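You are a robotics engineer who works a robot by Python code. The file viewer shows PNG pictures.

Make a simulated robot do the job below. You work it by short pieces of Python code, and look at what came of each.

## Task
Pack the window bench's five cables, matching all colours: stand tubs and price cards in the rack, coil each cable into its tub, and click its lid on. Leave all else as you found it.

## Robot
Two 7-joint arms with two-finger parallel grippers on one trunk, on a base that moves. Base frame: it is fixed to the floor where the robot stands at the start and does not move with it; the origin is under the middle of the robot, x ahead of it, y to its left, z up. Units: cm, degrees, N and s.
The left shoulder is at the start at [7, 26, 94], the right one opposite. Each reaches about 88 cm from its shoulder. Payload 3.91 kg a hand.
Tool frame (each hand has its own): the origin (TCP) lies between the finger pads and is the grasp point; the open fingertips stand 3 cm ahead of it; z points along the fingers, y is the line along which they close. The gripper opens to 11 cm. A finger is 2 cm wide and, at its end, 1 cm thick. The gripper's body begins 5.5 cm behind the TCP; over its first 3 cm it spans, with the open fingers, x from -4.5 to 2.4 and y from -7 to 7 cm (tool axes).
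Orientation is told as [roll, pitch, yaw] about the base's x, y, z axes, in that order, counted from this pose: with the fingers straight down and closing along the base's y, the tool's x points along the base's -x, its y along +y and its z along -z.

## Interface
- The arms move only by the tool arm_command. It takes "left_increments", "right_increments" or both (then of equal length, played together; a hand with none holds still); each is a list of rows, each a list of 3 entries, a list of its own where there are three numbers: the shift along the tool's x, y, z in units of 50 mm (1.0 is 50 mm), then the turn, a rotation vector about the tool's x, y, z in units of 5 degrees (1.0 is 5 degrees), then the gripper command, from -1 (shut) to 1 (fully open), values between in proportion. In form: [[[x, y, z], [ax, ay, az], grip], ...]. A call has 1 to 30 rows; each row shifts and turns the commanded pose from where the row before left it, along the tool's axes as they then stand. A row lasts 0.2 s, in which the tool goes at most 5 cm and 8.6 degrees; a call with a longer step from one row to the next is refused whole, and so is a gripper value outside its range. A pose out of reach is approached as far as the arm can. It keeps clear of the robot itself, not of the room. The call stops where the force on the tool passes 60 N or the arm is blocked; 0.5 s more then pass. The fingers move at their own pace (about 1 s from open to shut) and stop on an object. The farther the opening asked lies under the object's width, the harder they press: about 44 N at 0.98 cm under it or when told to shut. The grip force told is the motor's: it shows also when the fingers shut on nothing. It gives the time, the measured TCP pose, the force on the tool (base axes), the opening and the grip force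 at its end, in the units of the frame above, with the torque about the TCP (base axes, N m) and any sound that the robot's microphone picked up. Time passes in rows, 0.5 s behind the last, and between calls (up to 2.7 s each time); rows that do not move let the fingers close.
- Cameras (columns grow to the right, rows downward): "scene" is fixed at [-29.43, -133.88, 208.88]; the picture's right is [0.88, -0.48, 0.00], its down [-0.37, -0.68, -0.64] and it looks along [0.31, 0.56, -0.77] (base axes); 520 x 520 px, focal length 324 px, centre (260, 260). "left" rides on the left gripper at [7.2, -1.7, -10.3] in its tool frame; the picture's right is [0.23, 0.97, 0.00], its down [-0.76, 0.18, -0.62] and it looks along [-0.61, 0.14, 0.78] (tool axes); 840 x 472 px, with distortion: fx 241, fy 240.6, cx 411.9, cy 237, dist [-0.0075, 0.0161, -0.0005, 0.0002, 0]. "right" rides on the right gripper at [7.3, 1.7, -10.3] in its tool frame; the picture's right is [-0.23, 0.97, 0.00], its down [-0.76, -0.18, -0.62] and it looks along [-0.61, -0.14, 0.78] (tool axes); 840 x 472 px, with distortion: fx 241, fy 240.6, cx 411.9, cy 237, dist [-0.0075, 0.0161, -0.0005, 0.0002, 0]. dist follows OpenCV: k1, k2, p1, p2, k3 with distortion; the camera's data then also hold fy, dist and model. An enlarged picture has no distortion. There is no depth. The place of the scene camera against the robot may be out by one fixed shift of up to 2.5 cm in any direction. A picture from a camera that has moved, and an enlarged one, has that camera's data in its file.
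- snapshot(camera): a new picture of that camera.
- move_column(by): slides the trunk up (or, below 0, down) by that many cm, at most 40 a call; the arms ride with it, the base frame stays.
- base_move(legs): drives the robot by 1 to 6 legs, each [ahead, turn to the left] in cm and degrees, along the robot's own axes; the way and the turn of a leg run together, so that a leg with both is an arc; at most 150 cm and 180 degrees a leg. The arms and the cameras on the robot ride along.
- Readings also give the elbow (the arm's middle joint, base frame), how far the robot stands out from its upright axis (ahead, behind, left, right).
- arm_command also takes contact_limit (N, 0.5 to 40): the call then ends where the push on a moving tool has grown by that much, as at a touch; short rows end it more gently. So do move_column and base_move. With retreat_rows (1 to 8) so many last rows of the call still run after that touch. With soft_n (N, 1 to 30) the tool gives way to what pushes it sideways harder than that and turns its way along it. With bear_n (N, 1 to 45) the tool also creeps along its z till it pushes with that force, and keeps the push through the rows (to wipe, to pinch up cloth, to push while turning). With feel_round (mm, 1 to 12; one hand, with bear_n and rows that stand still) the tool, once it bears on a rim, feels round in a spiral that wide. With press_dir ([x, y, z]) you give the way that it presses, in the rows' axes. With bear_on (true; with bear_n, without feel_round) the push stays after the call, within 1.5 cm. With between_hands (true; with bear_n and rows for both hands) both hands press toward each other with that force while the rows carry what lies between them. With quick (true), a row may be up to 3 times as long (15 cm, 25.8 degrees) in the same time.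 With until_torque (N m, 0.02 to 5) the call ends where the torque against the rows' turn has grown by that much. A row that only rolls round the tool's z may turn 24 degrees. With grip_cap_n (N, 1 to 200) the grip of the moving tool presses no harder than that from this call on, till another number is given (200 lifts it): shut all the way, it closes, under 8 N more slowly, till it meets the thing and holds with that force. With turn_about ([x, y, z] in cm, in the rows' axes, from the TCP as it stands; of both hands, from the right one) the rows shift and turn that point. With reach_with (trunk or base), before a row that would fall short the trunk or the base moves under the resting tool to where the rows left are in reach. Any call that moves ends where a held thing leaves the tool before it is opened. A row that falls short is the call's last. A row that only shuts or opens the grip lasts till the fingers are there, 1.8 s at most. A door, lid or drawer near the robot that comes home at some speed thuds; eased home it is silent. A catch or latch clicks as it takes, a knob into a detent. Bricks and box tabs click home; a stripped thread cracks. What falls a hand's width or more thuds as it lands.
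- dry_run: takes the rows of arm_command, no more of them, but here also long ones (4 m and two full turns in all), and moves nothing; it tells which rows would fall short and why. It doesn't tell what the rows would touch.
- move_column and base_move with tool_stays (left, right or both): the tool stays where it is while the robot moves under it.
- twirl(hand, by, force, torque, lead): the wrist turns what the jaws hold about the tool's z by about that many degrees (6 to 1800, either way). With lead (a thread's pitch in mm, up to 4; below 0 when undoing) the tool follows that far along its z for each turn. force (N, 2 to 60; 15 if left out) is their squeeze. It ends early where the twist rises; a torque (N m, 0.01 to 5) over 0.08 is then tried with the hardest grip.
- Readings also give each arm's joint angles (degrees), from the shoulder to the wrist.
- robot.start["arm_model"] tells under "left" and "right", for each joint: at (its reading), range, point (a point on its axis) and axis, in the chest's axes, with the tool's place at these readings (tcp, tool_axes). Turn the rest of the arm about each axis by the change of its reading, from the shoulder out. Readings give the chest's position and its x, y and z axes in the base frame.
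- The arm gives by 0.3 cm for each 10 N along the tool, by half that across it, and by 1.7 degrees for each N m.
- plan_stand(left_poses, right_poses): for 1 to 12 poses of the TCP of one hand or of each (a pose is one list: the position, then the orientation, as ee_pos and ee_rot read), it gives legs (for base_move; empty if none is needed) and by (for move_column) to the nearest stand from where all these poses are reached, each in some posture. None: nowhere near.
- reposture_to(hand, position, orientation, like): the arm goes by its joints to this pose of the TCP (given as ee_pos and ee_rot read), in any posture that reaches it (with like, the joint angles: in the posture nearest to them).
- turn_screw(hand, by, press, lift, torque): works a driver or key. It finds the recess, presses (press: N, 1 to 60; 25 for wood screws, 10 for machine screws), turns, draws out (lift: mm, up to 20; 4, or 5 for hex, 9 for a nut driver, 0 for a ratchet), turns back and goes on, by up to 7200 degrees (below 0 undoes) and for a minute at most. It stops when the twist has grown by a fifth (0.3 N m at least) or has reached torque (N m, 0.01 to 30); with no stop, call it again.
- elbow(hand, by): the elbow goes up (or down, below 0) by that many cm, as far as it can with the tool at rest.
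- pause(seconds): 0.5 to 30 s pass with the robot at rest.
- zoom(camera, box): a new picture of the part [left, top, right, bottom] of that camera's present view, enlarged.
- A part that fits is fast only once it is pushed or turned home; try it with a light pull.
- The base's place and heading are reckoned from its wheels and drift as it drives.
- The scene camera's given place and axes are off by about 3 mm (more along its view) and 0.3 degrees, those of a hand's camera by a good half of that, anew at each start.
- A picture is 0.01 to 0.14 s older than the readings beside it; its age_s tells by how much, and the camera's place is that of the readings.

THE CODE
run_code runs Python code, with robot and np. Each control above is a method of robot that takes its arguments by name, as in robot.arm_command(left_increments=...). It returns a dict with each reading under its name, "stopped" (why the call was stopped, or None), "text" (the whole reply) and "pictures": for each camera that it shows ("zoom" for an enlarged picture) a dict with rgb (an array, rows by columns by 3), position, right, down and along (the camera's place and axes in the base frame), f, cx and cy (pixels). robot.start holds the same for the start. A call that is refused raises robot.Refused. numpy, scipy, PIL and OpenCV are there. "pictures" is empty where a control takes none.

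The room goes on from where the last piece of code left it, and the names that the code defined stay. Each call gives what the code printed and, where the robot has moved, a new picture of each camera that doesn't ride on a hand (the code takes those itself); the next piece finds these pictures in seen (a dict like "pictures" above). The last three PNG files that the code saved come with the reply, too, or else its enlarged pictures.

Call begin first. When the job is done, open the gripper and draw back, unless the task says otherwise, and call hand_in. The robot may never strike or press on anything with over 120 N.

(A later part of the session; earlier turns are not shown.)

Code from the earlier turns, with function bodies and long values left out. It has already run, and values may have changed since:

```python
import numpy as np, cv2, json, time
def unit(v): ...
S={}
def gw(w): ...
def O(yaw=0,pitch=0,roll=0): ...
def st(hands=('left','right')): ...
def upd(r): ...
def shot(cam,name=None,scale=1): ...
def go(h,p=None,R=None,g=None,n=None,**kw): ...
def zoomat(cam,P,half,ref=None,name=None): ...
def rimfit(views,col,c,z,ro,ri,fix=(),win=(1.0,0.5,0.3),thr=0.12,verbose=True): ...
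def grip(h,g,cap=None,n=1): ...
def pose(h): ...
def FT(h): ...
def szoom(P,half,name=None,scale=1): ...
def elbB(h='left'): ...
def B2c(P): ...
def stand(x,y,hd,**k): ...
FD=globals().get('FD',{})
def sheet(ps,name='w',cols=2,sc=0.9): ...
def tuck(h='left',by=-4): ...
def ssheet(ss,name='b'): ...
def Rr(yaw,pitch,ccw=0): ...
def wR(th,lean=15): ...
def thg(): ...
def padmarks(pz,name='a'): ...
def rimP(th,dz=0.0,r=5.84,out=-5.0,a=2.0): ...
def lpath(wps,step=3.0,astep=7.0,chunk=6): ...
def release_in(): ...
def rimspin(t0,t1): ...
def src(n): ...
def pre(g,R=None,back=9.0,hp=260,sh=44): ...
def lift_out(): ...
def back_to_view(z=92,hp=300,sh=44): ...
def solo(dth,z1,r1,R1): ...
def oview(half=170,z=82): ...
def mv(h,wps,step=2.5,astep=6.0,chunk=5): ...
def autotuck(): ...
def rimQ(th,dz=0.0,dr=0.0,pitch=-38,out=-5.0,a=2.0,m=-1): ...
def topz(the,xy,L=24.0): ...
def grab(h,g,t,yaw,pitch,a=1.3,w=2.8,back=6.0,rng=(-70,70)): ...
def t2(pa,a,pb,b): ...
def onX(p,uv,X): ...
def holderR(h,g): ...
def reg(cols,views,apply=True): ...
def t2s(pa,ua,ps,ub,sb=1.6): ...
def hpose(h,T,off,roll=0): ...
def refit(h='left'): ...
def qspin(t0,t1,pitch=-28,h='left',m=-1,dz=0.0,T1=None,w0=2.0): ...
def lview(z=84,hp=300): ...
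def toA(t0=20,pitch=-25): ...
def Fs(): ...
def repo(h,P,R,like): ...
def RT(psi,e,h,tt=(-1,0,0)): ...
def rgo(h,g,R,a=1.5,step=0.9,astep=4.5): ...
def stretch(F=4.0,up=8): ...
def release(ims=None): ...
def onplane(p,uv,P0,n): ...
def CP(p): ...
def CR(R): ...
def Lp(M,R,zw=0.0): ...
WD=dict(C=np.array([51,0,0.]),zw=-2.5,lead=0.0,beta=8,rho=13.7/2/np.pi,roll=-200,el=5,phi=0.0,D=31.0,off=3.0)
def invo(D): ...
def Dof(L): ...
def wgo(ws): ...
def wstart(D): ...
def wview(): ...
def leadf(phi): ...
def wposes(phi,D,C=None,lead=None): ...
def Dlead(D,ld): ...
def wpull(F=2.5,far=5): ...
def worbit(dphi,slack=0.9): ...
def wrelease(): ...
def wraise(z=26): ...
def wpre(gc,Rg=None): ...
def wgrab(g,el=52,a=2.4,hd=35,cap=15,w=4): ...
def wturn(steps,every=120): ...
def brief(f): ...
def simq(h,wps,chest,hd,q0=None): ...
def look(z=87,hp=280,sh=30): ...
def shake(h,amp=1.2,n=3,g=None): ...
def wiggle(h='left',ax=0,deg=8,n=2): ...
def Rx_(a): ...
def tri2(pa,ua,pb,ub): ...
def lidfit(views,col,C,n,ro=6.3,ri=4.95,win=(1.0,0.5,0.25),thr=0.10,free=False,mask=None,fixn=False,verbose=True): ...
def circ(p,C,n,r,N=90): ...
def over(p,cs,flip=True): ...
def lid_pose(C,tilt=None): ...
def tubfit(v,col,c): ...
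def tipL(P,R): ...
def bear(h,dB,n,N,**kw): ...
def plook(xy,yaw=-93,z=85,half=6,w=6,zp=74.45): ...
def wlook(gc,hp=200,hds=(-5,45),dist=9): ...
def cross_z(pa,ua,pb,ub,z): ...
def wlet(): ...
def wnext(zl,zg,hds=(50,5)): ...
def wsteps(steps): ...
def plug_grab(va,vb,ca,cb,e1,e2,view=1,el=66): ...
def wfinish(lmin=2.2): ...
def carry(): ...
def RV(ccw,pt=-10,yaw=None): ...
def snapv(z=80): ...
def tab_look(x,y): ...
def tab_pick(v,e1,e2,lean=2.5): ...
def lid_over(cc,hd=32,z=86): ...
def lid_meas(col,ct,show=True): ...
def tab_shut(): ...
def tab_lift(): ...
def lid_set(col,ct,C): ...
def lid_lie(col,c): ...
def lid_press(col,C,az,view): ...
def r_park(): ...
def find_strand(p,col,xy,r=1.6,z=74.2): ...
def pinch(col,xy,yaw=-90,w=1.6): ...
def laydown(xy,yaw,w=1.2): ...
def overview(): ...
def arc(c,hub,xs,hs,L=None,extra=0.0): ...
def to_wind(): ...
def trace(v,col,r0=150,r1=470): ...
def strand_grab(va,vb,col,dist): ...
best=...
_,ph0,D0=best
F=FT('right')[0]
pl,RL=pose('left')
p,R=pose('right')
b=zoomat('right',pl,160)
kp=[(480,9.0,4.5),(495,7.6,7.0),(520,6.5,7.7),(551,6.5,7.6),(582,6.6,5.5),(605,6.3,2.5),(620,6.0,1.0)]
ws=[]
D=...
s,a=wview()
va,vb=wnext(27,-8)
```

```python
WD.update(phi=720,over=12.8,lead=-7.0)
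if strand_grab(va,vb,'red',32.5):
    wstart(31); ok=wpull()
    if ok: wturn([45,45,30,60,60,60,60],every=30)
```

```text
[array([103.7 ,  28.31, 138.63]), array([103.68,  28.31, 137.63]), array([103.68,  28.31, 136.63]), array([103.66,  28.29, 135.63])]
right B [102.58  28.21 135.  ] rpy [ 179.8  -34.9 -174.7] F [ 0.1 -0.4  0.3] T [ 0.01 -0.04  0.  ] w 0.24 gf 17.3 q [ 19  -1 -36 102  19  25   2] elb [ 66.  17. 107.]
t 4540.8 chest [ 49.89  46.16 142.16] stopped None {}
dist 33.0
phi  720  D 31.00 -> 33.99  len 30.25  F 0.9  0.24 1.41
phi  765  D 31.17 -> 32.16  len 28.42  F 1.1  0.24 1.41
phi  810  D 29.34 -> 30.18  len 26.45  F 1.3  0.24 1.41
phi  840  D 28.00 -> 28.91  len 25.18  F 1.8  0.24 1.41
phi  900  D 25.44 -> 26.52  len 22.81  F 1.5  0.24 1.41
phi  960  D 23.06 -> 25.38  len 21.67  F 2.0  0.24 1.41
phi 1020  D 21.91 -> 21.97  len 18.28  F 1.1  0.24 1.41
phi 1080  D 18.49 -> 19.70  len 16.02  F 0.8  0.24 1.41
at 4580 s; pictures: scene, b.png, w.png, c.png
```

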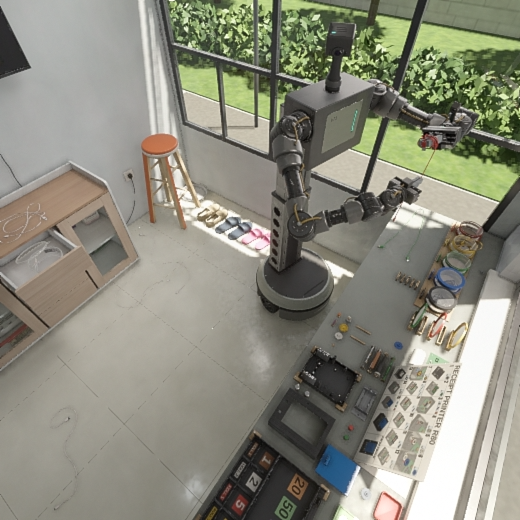

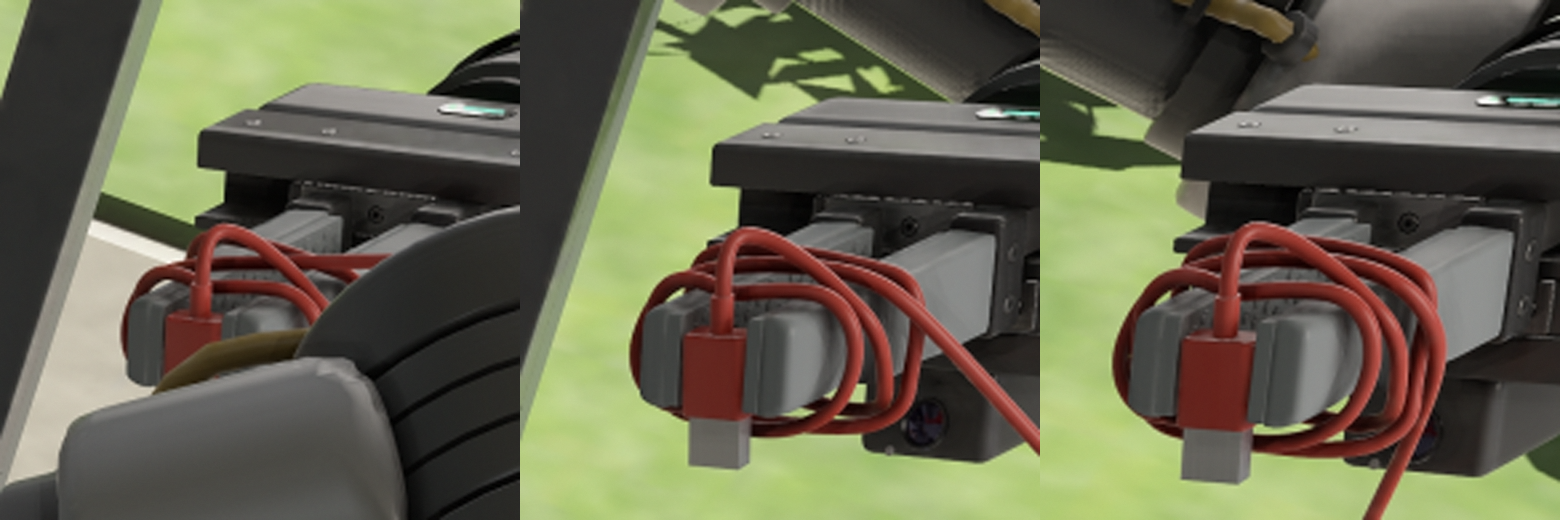

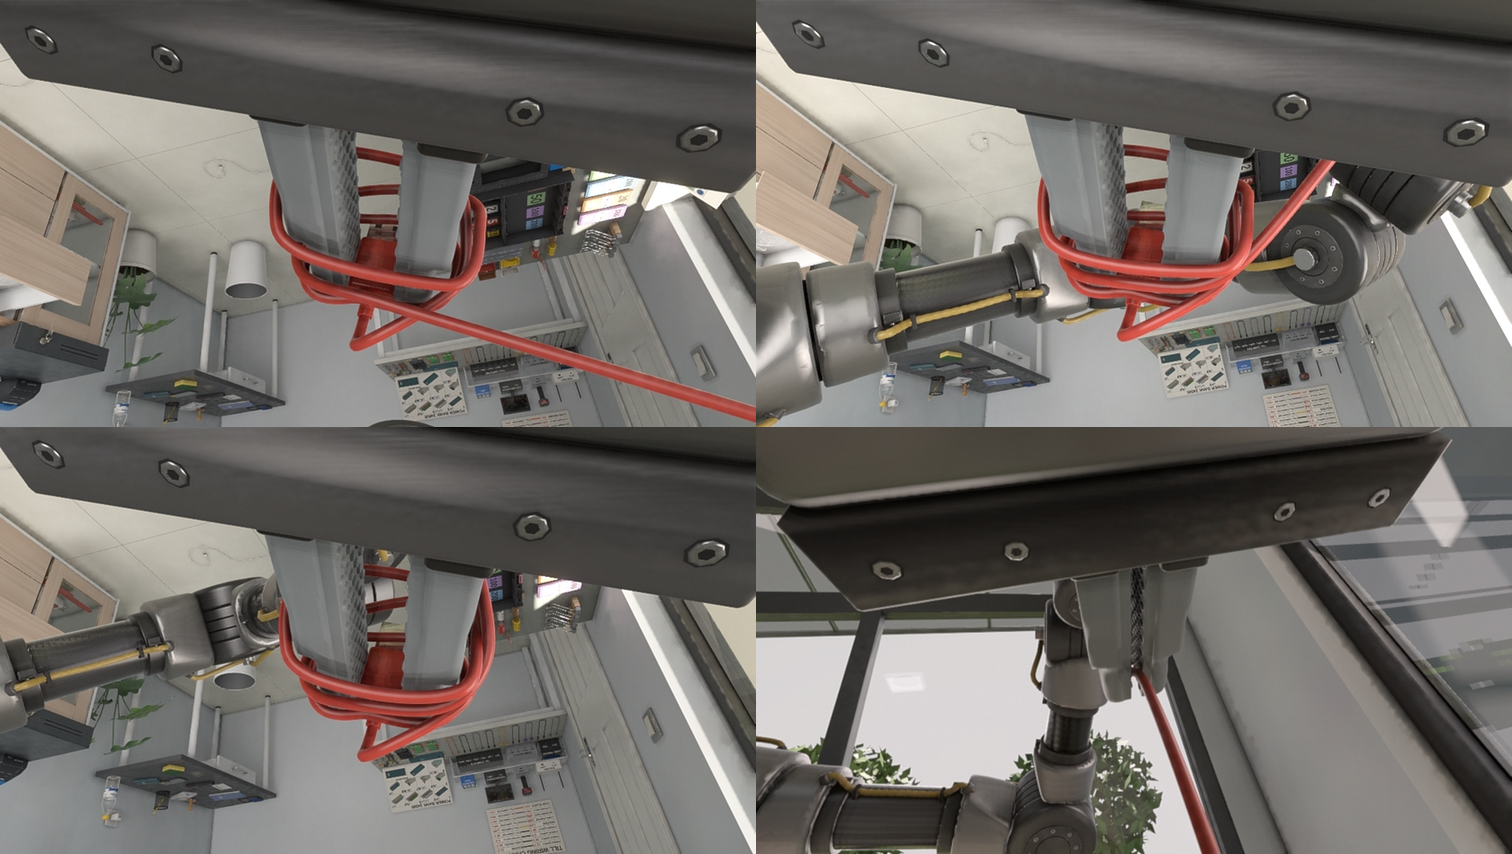

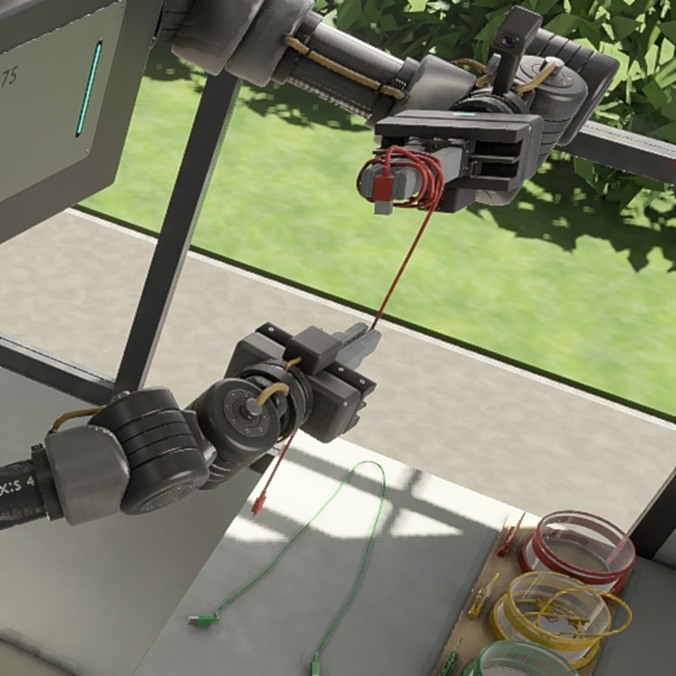

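```python
WD.update(lead=-5.5,over=11.2)
ok=wsteps([50,45,45])
s0,a0=wview()
WD.update(lead=-1.0,over=6.7)
if ok: ok=wsteps([45,45,45])
s1,a1=wview()
if ok: ok=wfinish(2.8)
s2,a2=wview(); ssheet([s0,s1,s2]); sheet([a0,a1,a2]); print(WD['phi'])
```

```text
phi 1130  D 16.65 -> 17.44  len 13.78  F 1.2  0.24 1.41
phi 1175  D 14.59 -> 15.60  len 11.97  F 1.6  0.24 1.4
phi 1220  D 12.75 -> 13.05  len 9.45  F 1.6  0.24 1.4
phi 1265  D 10.17 -> 12.27  len 8.69  F 1.9  0.24 1.41
phi 1310  D 9.38 -> 10.30  len 6.76  F 1.9  0.24 1.4
phi 1355  D 7.37 -> 7.38  len 3.96  F 4.5  0.25 1.4
phi 1382  D 5.14 -> 5.69  len 2.40  F 1.6  0.24 1.4
1382.254102009246
at 4604 s; pictures: scene, b.png, w.png
```

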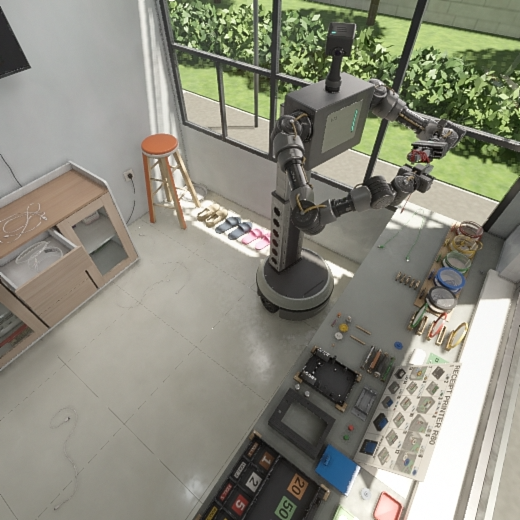

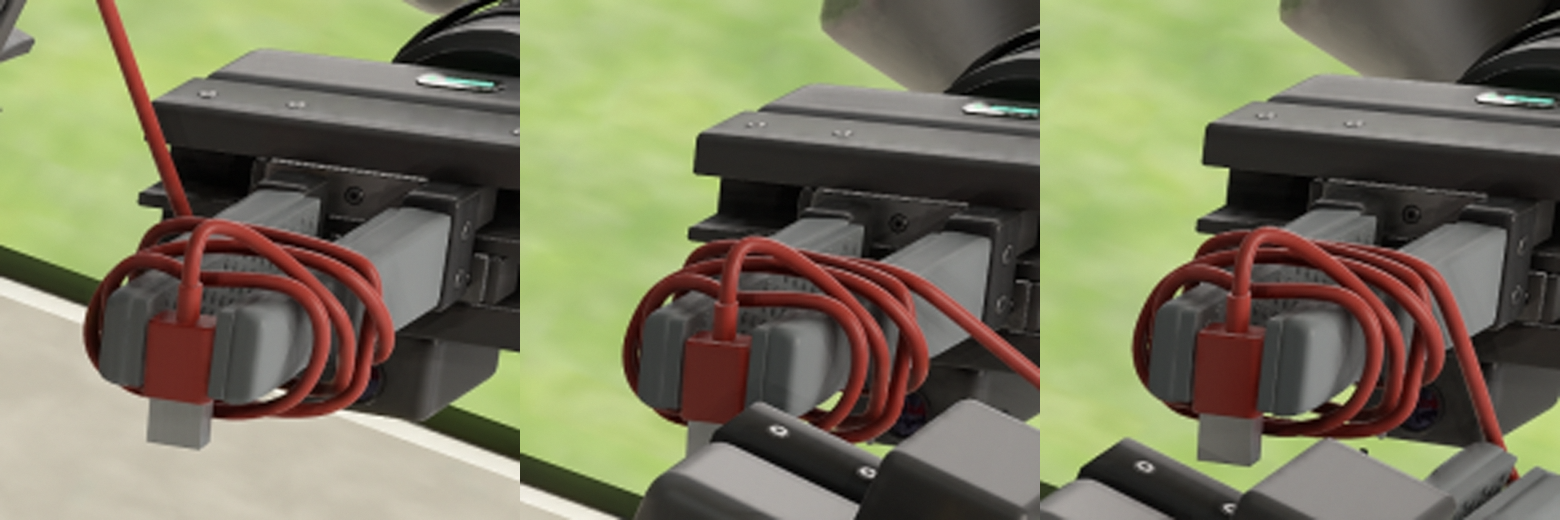

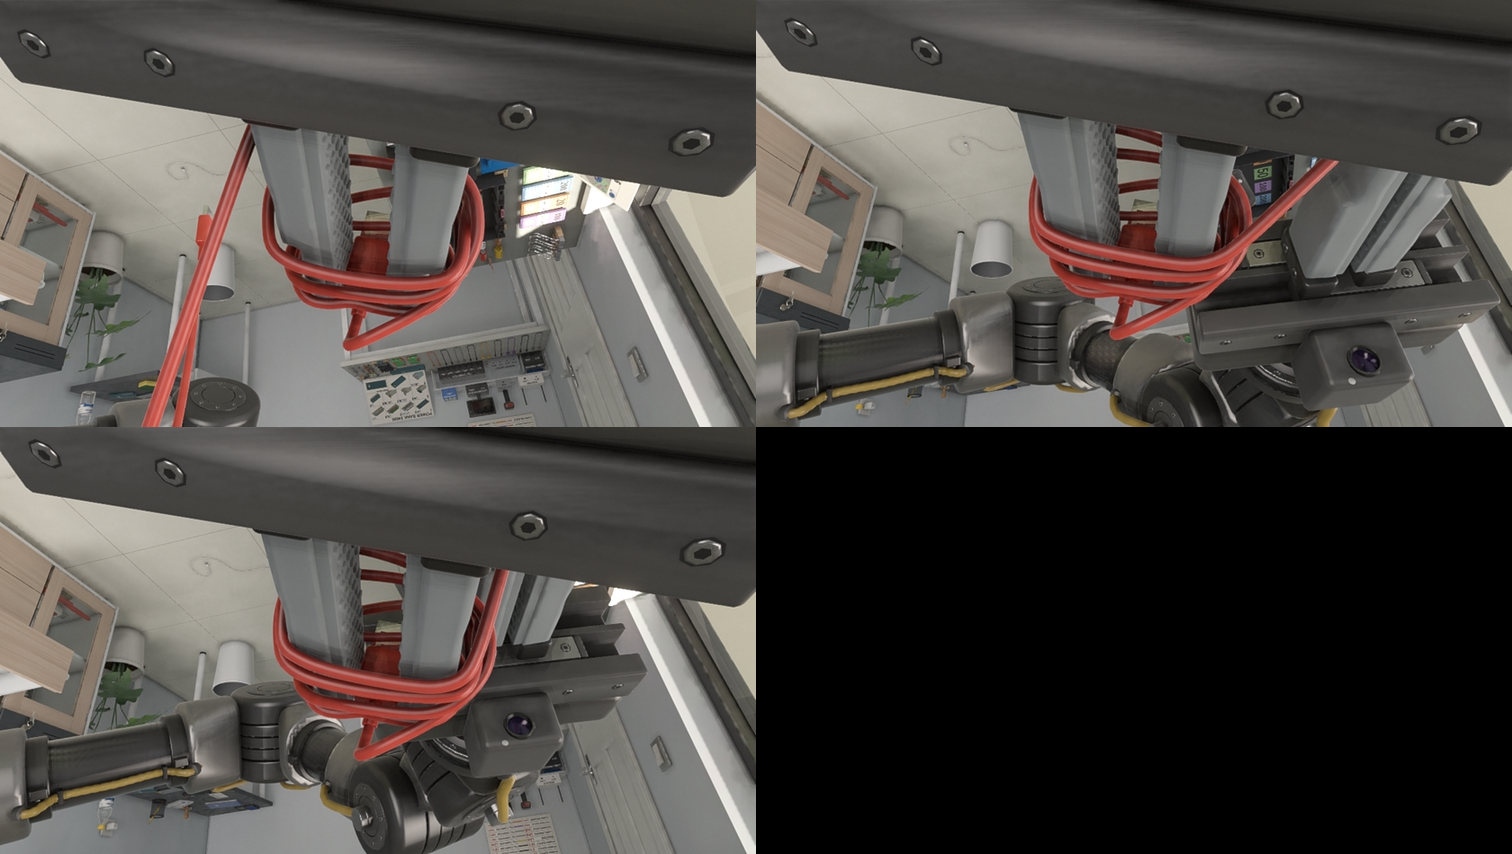

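```python
wlet(); va,vb=wnext(16,-7); st()
```

```text
left B [100.12  30.58 158.88] rpy [-128.3   65.4  -40.3] F [ 0.7 -0.6 -0.8] T [ 0.   -0.01 -0.05] w 1.41 gf 22.1 q [  76   24  -41  110  -30   -1 -109] elb [101.  73. 136.]
right B [ 92.6   34.85 132.65] rpy [-179.9  -40.1  170. ] F [ 0.2  0.9 -1. ] T [-0.01  0.    0.02] w 5.0 gf 0.1 q [  4  -6 -51 114  30  25 -25] elb [ 57.  24. 105.]
t 4622.0 chest [ 49.95  46.13 142.39] stopped None {}
at 4623 s; pictures: scene, w.png, b.png, a.png
```

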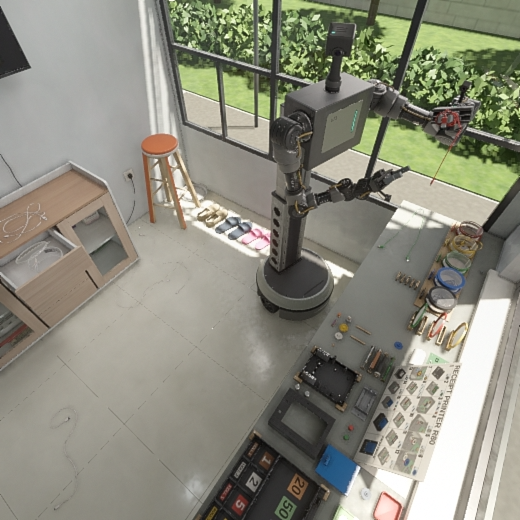

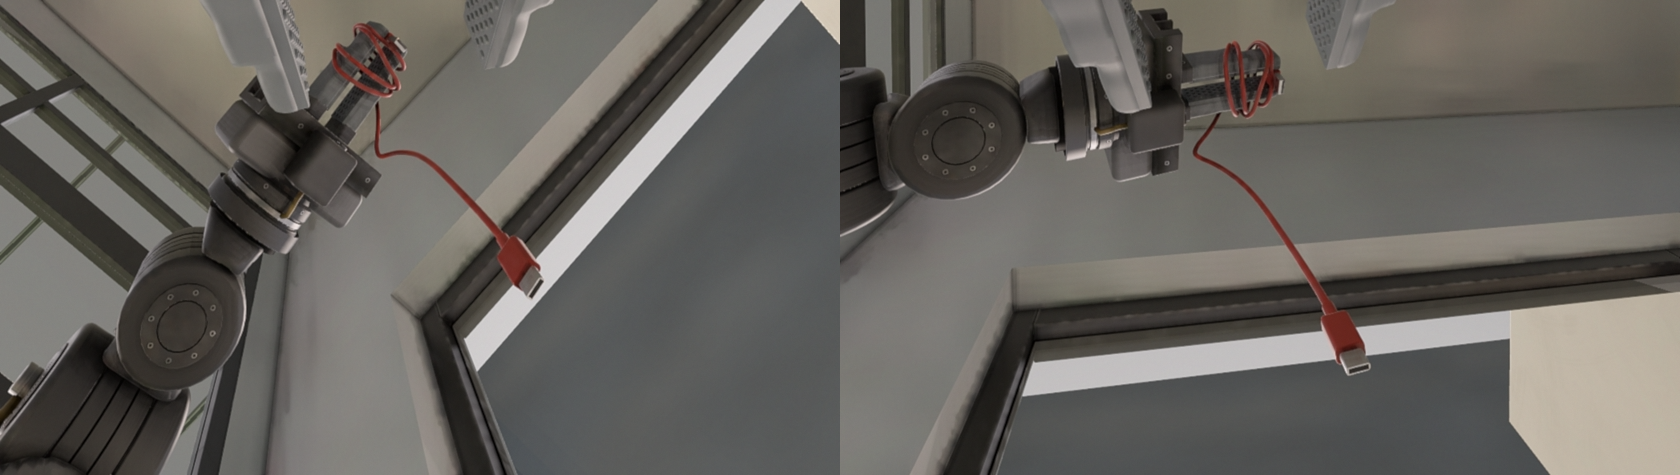

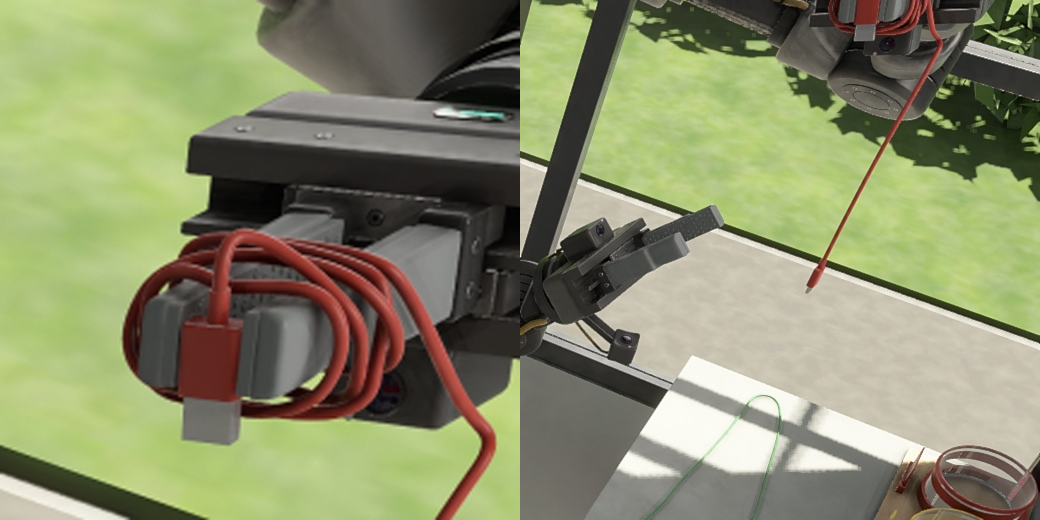

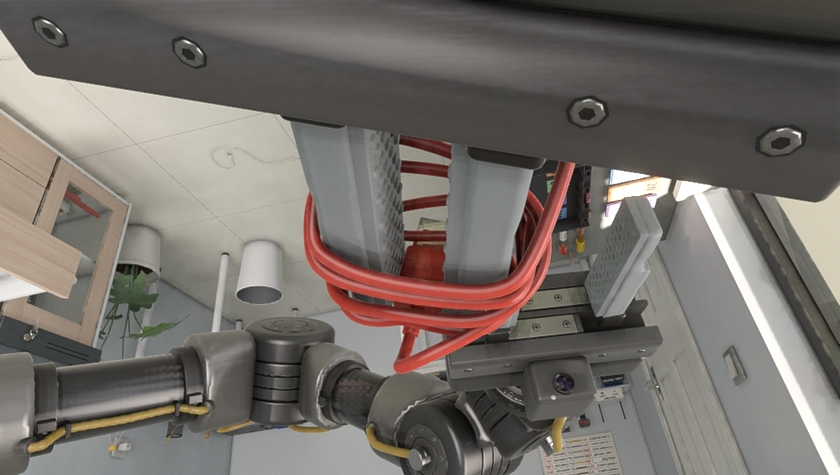

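```python
g=plug_grab(va,vb,(518,261),(503,334),(507,372),(529,368))
def wlast():
    WD.update(phi=1440,lead=-0.5,over=3.5,zw=-2.0)
    pl,RL=pose('left'); p,R=pose('right'); D=np.linalg.norm(p+3*R[:,2]-pl-WD['zw']*RL[:,2])
    wstart(D-1.0); ok=wpull()
    if ok: ok=wfinish()
    s,a=wview(); print(WD['phi']%360)
    if ok: wlet()
    upd(robot.pause(seconds=1)); s2,a2=wview(); ssheet([s,s2]); sheet([a2,zoomat('right',pose('left')[0],200)])
if 0.4<S['right_gripper_width']<1.25: wlast()
```

```text
[104.89  30.24 137.17] 0.02 width dir -78 hd 12.005904244074614
right B [104.38  30.31 135.93] rpy [180.  -23.8 177.1] F [-0.6 -0.6 -0.9] T [ 0.    0.   -0.01] w 1.0 gf 25.9 q [ 25  -8 -37  88  25  43  -2] elb [ 70.  20. 110.]
t 4633.0 chest [ 49.94  46.06 142.42] stopped None {}
dist 21.8
phi 1440  D 19.52 -> 22.73  len 19.04  F 2.1  0.99 1.4
phi 1500  D 19.26 -> 20.18  len 16.50  F 4.1  0.99 1.4
phi 1560  D 16.70 -> 16.50  len 12.86  F 5.3  0.99 1.41
phi 1620  D 13.00 -> 13.61  len 10.00  F 3.1  0.99 1.41
phi 1680  D 10.08 -> 11.43  len 7.87  F 2.5  0.96 1.41
phi 1740  D 7.86 -> 9.61  len 6.10  F 1.7  0.96 1.41
phi 1800  D 5.97 -> 6.85  len 3.46  F 1.4  0.96 1.41
phi 1829  D 4.44 -> 5.01  len 1.79  F 2.1  0.96 1.41
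29.731386171688882
at 4673 s; pictures: scene, b.png, w.png
```

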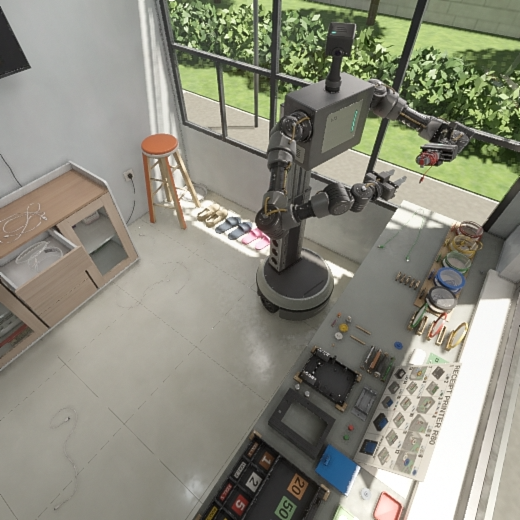

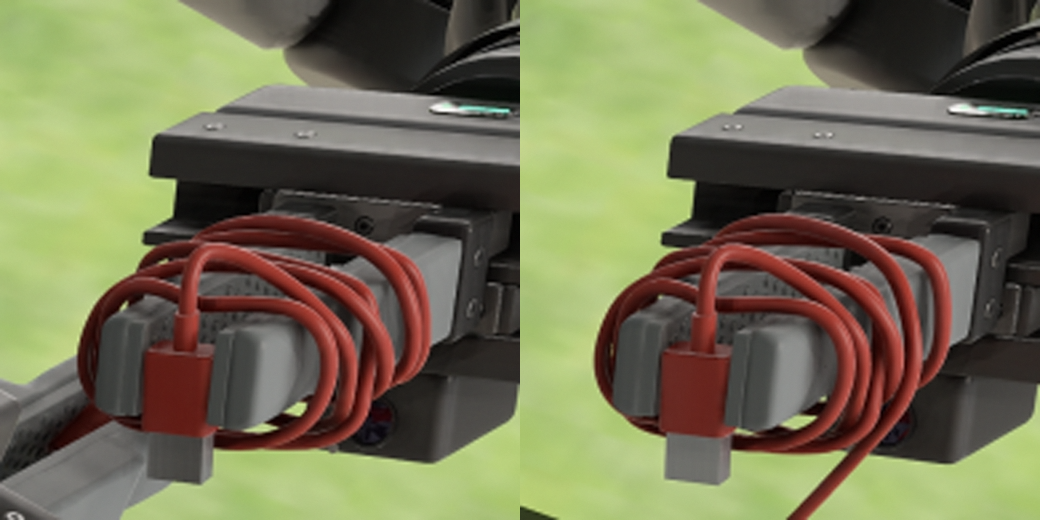

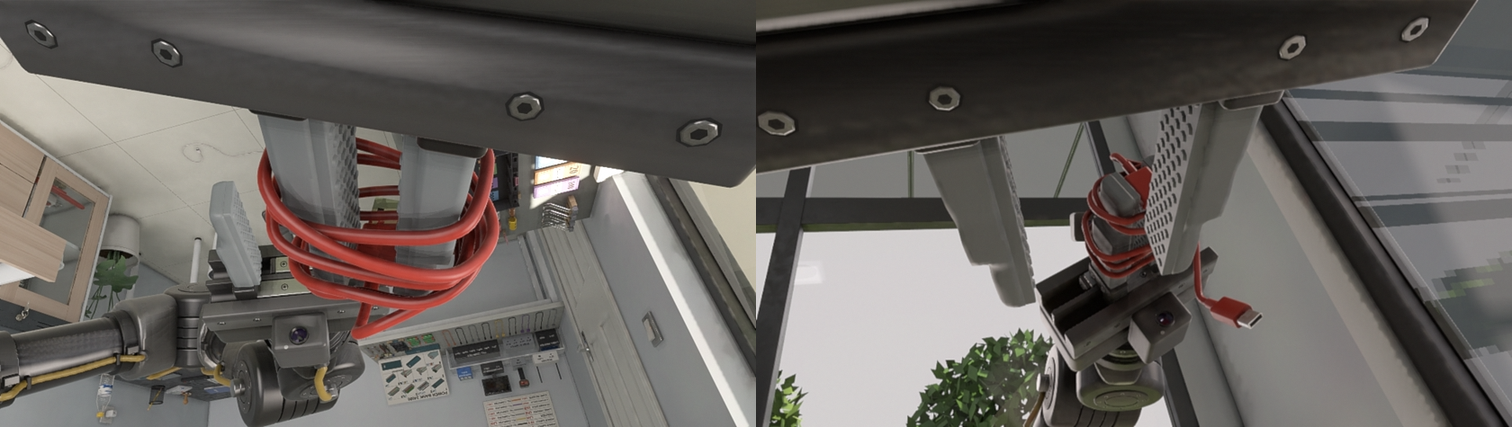

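```python
q0=[20,19,-49,113,7,-16,-150]
for ch,hd,yaw,ccw in [([87,48,134],40,15,-160),([87,48,134],40,28,-150),([84,46,134],35,20,-150),([87,42,134],40,20,-150)]:
    print(ch,hd,yaw,ccw)
    u_=np.array([np.cos(np.radians(yaw)),np.sin(np.radians(yaw)),0]); c_=np.array([132.05,90.8,0])
    simq('left',[(c_-8*u_+[0,-4,108],Rr(yaw,-92,ccw)),(c_+u_+[0,0,98],Rr(yaw,-88,ccw)),(c_+u_+[0,0,91],Rr(yaw,-75,ccw)),(c_+u_+[0,0,87],Rr(yaw,-50,ccw)),(c_+[0,0,84],Rr(yaw,-18,ccw)),(c_+[0,0,82],Rr(yaw,-10,ccw))],ch,hd,q0)
```

```text
[87, 48, 134] 40 15 -160
[124.  85. 108.] [   5.   10.  -41.  118.   17.  -25. -156.] m 16.0 e 0.0 0.0 elb [77. 80. 97.]
[133.  91.  98.] [  15.    6.  -36.   87.    9.  -10. -147.] m 13.0 e 0.0 0.0 elb [84. 82. 98.]
[133.  91.  91.] [  16.    5.  -36.   80.    6.  -18. -146.] m 12.0 e 0.0 0.0 elb [85. 82. 98.]
[133.  91.  87.] [  22.    3.  -34.   78.   -6.  -45. -141.] m 10.0 e 0.0 0.0 elb [ 88.  83. 100.]
[132.  91.  84.] [  32.   -7.  -21.   60.  -23.  -73. -139.] m 0.0 e 0.0 0.0 elb [ 97.  83. 104.]
[132.  91.  82.] [  42.   -7.  -27.   42.  -37.  -69. -123.] m 0.0 e 0.0 0.0 elb [100.  85. 108.]
[87, 48, 134] 40 28 -150
[125.  83. 108.] [  -1.   -5.  -41.  115.   30.  -20. -167.] m 2.0 e 0.0 0.0 elb [80. 70. 96.]
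[133.  91.  98.] [  11.   -5.  -31.   86.   19.  -10. -151.] m 2.0 e 0.0 0.0 elb [86. 75. 98.]
[133.  91.  91.] [  12.   -6.  -29.   79.   18.  -17. -150.] m 1.0 e 0.0 0.0 elb [87. 75. 98.]
[133.  91.  87.] [  18.   -6.  -31.   77.   17.  -47. -146.] m 1.0 e 0.0 0.0 elb [90. 78. 99.]
[132.  91.  84.] [  32.   -7.  -26.   61.  -14.  -75. -120.] m 0.0 e 0.0 0.0 elb [ 97.  82. 104.]
[132.  91.  82.] [ 42.  -7. -29.  42. -36. -70. -99.] m 0.0 e 0.0 0.0 elb [100.  85. 108.]
[84, 46, 134] 35 20 -150
[125.  84. 108.] [   4.    6.  -36.  116.   23.  -25. -153.] m 13.0 e 0.0 0.0 elb [78. 76. 96.]
[133.  91.  98.] [  15.    3.  -29.   84.   12.  -10. -141.] m 10.0 e 0.0 0.0 elb [85. 79. 98.]
[133.  91.  91.] [  16.    3.  -29.   78.   10.  -18. -140.] m 10.0 e 0.0 0.0 elb [85. 79. 98.]
[133.  91.  87.] [  22.    1.  -27.   75.    1.  -45. -136.] m 8.0 e 0.0 0.0 elb [ 89.  80. 100.]
[132.  91.  84.] [  33.   -7.  -16.   58.   -8.  -74. -140.] m 0.0 e 0.0 0.0 elb [ 97.  80. 104.]
[132.  91.  82.] [  41.   -7.  -17.   42.  -18.  -72. -130.] m 0.0 e 0.0 0.0 elb [100.  82. 108.]
[87, 42, 134] 40 20 -150
[125.  84. 108.] [   7.   11.  -36.  115.   17.  -25. -144.] m 18.0 e 0.0 0.0 elb [78. 75. 97.]
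[133.  91.  98.] [  18.    6.  -32.   82.    8.   -9. -136.] m 13.0 e 0.0 0.0 elb [85. 78. 99.]
[133.  91.  91.] [  19.    6.  -32.   76.    5.  -16. -135.] m 13.0 e 0.0 0.0 elb [86. 78. 99.]
[133.  91.  87.] [  25.    4.  -29.   73.   -7.  -43. -130.] m 11.0 e 0.0 0.0 elb [ 89.  79. 101.]
[132.  91.  84.] [  36.   -6.  -16.   53.  -16.  -71. -137.] m 1.0 e 0.0 0.0 elb [ 98.  78. 105.]
[132.  91.  82.] [  45.   -7.  -19.   35.  -23.  -68. -128.] m 0.0 e 0.0 0.0 elb [101.  81. 110.]
at 4673 s; pictures: none, as the robot has not moved
```

```python
carry()
mv('left',[(CP([52,0,-26]),CR(Rr(-30,-95,-165)))],step=2,astep=4,chunk=6)
e=B2c(elbB()); print(e,46+0.59*e[0]+0.81*e[1]); er=B2c(elbB('right')); print(er,85+0.81*er[0]-0.59*er[1])
if 46+0.59*e[0]+0.81*e[1]>87: tuck('left',-3)
if 85+0.81*er[0]-0.59*er[1]>130: tuck('right',-8)
er=B2c(elbB('right')); print(er,85+0.81*er[0]-0.59*er[1])
stand(85,46,36)
st(); s1=szoom([130,80,90],44,'b',1.6); p=shot('right','a')
```

```text
elbow chest [ 19.54  37.   -33.93]
[ 16.02  31.46 -36.33] 80.92896566
[ 23.44 -55.57 -17.37] 136.77732096
  tuck right [ 58.2 -13.7 116.8] -> [ 58.7  -8.4 109. ] [ 25  41 -20 132 -72 -36  89]
[ 22.52 -50.47 -25.13] 133.02227742
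[[0.0, 14.835886027761978], [34.879383292077385, 0.0], [0.0, 36.41917653706812]]
base B [85.25 45.81] heading 35.2 stopped None stands out [55.5, 28.4, 38.8, 58.3]
left B [127.69  75.86 108.29] rpy [109.   74.3 -66.6] F [-0.7 -0.5 -0.8] T [0.03 0.01 0.01] w 1.41 gf 21.8 q [  11   12  -50  114   21  -21 -158] elb [81. 80. 98.]
right B [136.13  57.4  106.18] rpy [ -0.3 -52.   75.7] F [ 0.4 -0.2  0.5] T [0.01 0.02 0.02] w 7.97 gf 0.0 q [ 25  41 -21 132 -72 -37  89] elb [133.  17. 109.]
t 4692.8 chest [ 85.3   45.98 134.14] stopped None {}
at 4693 s; pictures: scene, b.png, a.png
```

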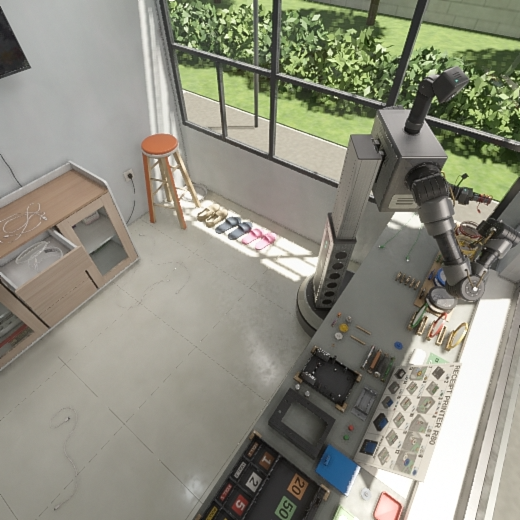

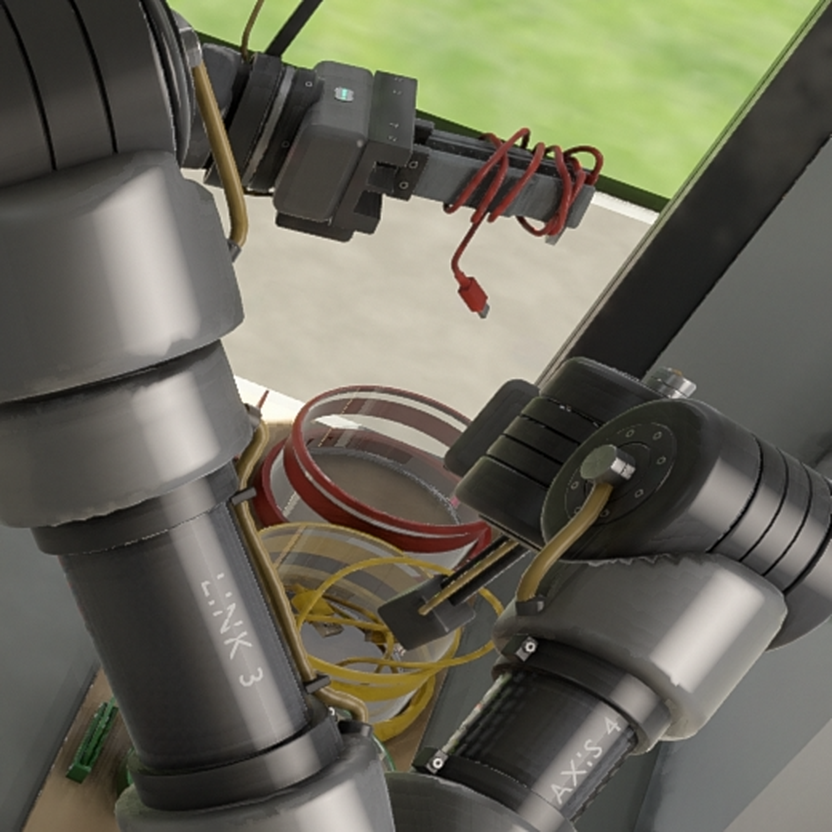

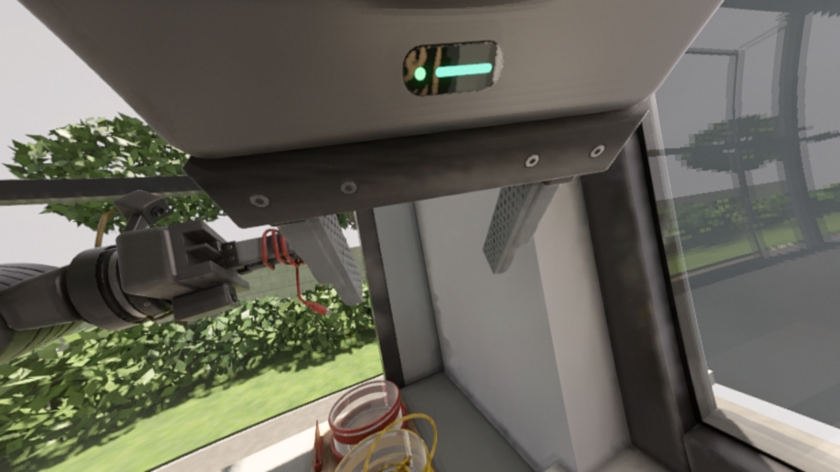

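```python
YW=18; CW=-162
uy=np.array([np.cos(np.radians(YW)),np.sin(np.radians(YW)),0])
mv('left',[([130,88,105],RV(CW,-92))],step=2,astep=4,chunk=4)
mv('right',[([130,72,99],O(82,-42),gw(8))],step=2.5,astep=6,chunk=5)
p=shot('right'); z=zoomat('right',[132,88,80],170,p)
par=rimfit([z],'red',[132.05,90.78],80.0,6.02,5.74,fix=('z','ro','ri')); cc=np.array([par['x'],par['y']])
sheet([over(z,[(np.r_[cc,80],[0,0,1],6.02,'lime')]),p],sc=1.0); s1=szoom([131,86,86],34,'b',1.4); st()
```

```text
tuck right [133.2  28.7 107.6] -> [130.5  30.  105.3] [ 32  23 -31 118 -79 -49  86]
red {'x': 132.82, 'y': 90.22, 'z': 80.0, 'ro': 6.02, 'ri': 5.74} n [87] med 0.043
left B [130.04  88.03 104.99] rpy [ 96.2  72.  -66.1] F [-0.1 -0.8 -1. ] T [0.   0.   0.02] w 1.41 gf 22.4 q [  15   13  -42  103   23  -20 -150] elb [83. 83. 99.]
right B [129.97  72.08  99.04] rpy [ -0.1 -42.1  82. ] F [ 0.5  0.1 -0.4] T [ 0.01 -0.03 -0.01] w 7.97 gf 0.1 q [ 38  20 -44 110 -71 -50  84] elb [133.  33. 107.]
t 4699.5 chest [ 85.18  45.92 134.22] stopped None {}
at 4700 s; pictures: scene, w.png, b.png
```

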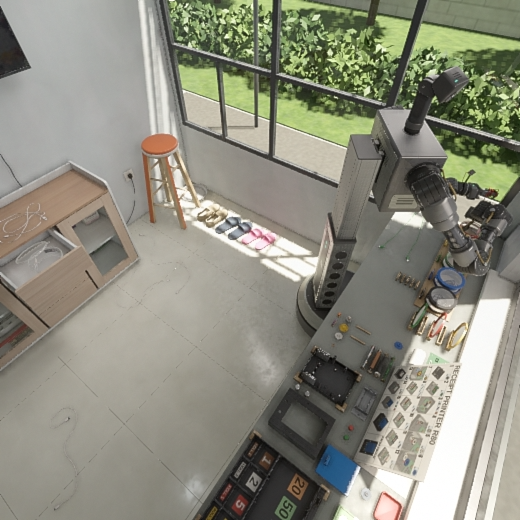

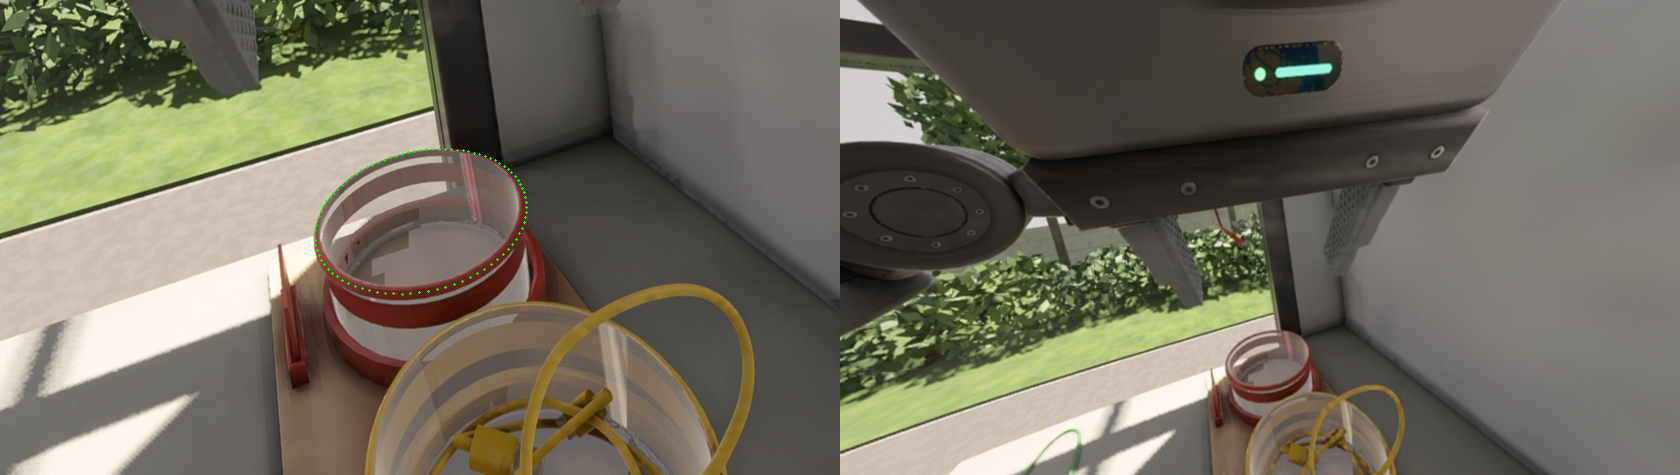

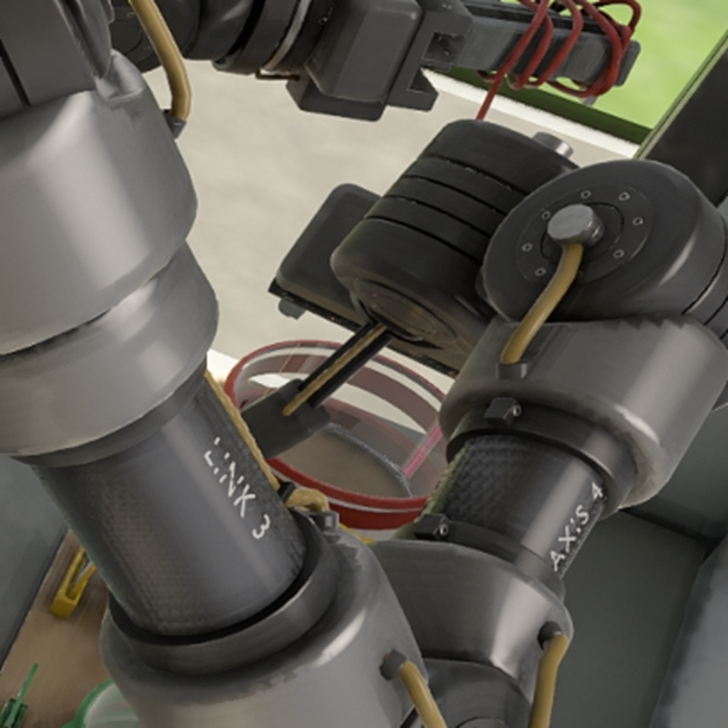

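```python
FD['c']=cc; c3=np.r_[cc,0]; ims=[];ss=[]
def snapr(z=81,hp=130): ims.append(zoomat('right',np.r_[cc,z],hp))
mv('left',[(c3+[0,0,98]+1*uy,RV(-165,-88)),(c3+[0,0,91]+1.5*uy,RV(-168,-75))],step=1.5,astep=4,chunk=4); snapr(84)
mv('left',[(c3+[0,0,87]+1.5*uy,RV(-174,-50))],step=1.0,astep=3,chunk=5); snapr(83)
mv('left',[(c3+[0,0,84.5]+0.6*uy,RV(-182,-18))],step=1.0,astep=3,chunk=5); snapr()
vl=zoomat('left',np.r_[cc,80],200)
par=rimfit([vl],'red',cc,80.0,6.02,5.74,fix=('z','ro','ri'))
ims.append(over(vl,[([par['x'],par['y'],80],[0,0,1],6.02,'lime')]))
sheet(ims); st('left')
```

```text
red {'x': 132.89, 'y': 90.41, 'z': 80.0, 'ro': 6.02, 'ri': 5.74} n [63] med 0.013
left B [133.41  90.35  84.52] rpy [  -0.6   18.  -164.1] F [ 0.1  0.4 -0.9] T [0.02 0.01 0.01] w 1.41 gf 22.1 q [  37   -3  -22   55  -30  -70 -148] elb [ 99.  83. 106.]
t 4710.9 chest [ 85.37  45.92 134.16] stopped None {}
at 4711 s; pictures: scene, w.png
```

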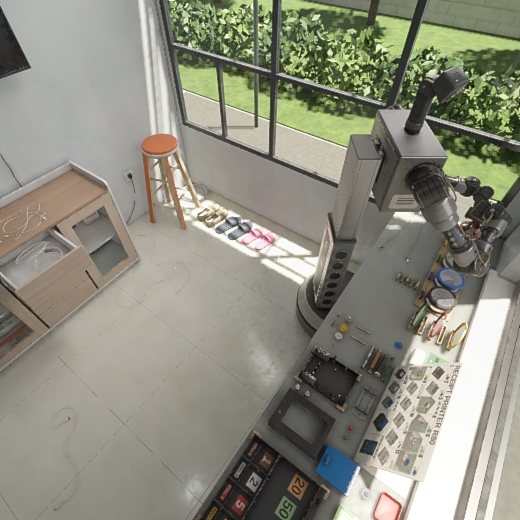

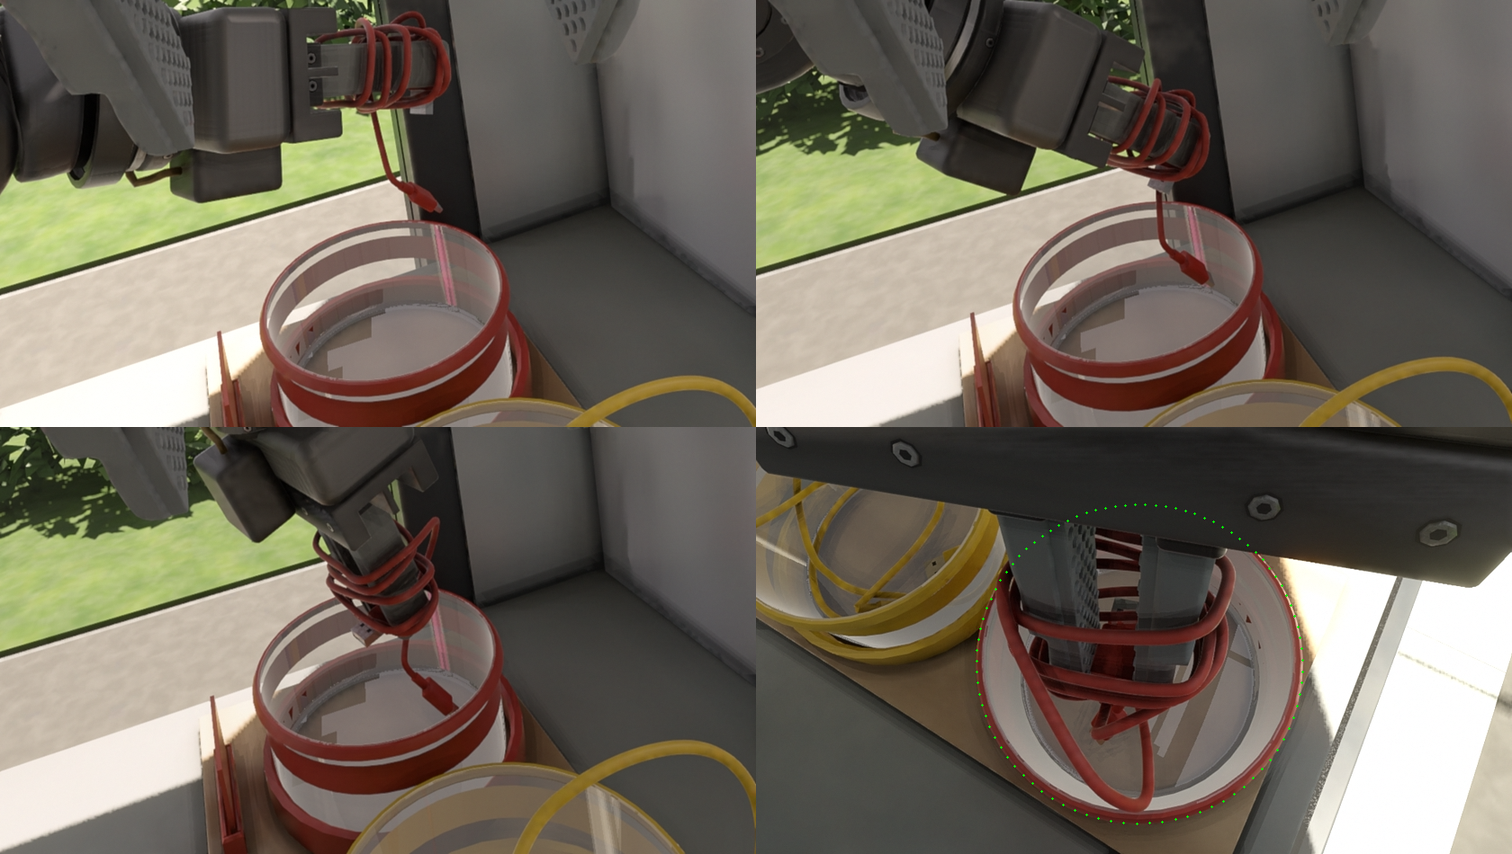

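```python
cc=np.array([132.87,90.36]); FD['c']=cc; c3=np.r_[cc,0]; ims=[]
mv('left',[(c3+[0,0,82.8]-0.6*uy,RV(-182,-12))],step=0.7,astep=3,chunk=5)
grip('left',gw(2.2),n=3); print(S['left_gripper_width']); snapr()
ims.append(zoomat('left',np.r_[cc,80],200))
sheet(ims); st('left')
```

```text
1.76
left B [132.3   90.16  82.79] rpy [  -0.4   12.  -164. ] F [ 0.4 -0.1  0.2] T [ 0.01  0.05 -0.01] w 1.76 gf 0.1 q [  39   -4  -20   49  -32  -72 -149] elb [100.  82. 107.]
t 4717.5 chest [ 85.29  45.94 134.16] stopped None {}
at 4718 s; pictures: scene, w.png
```

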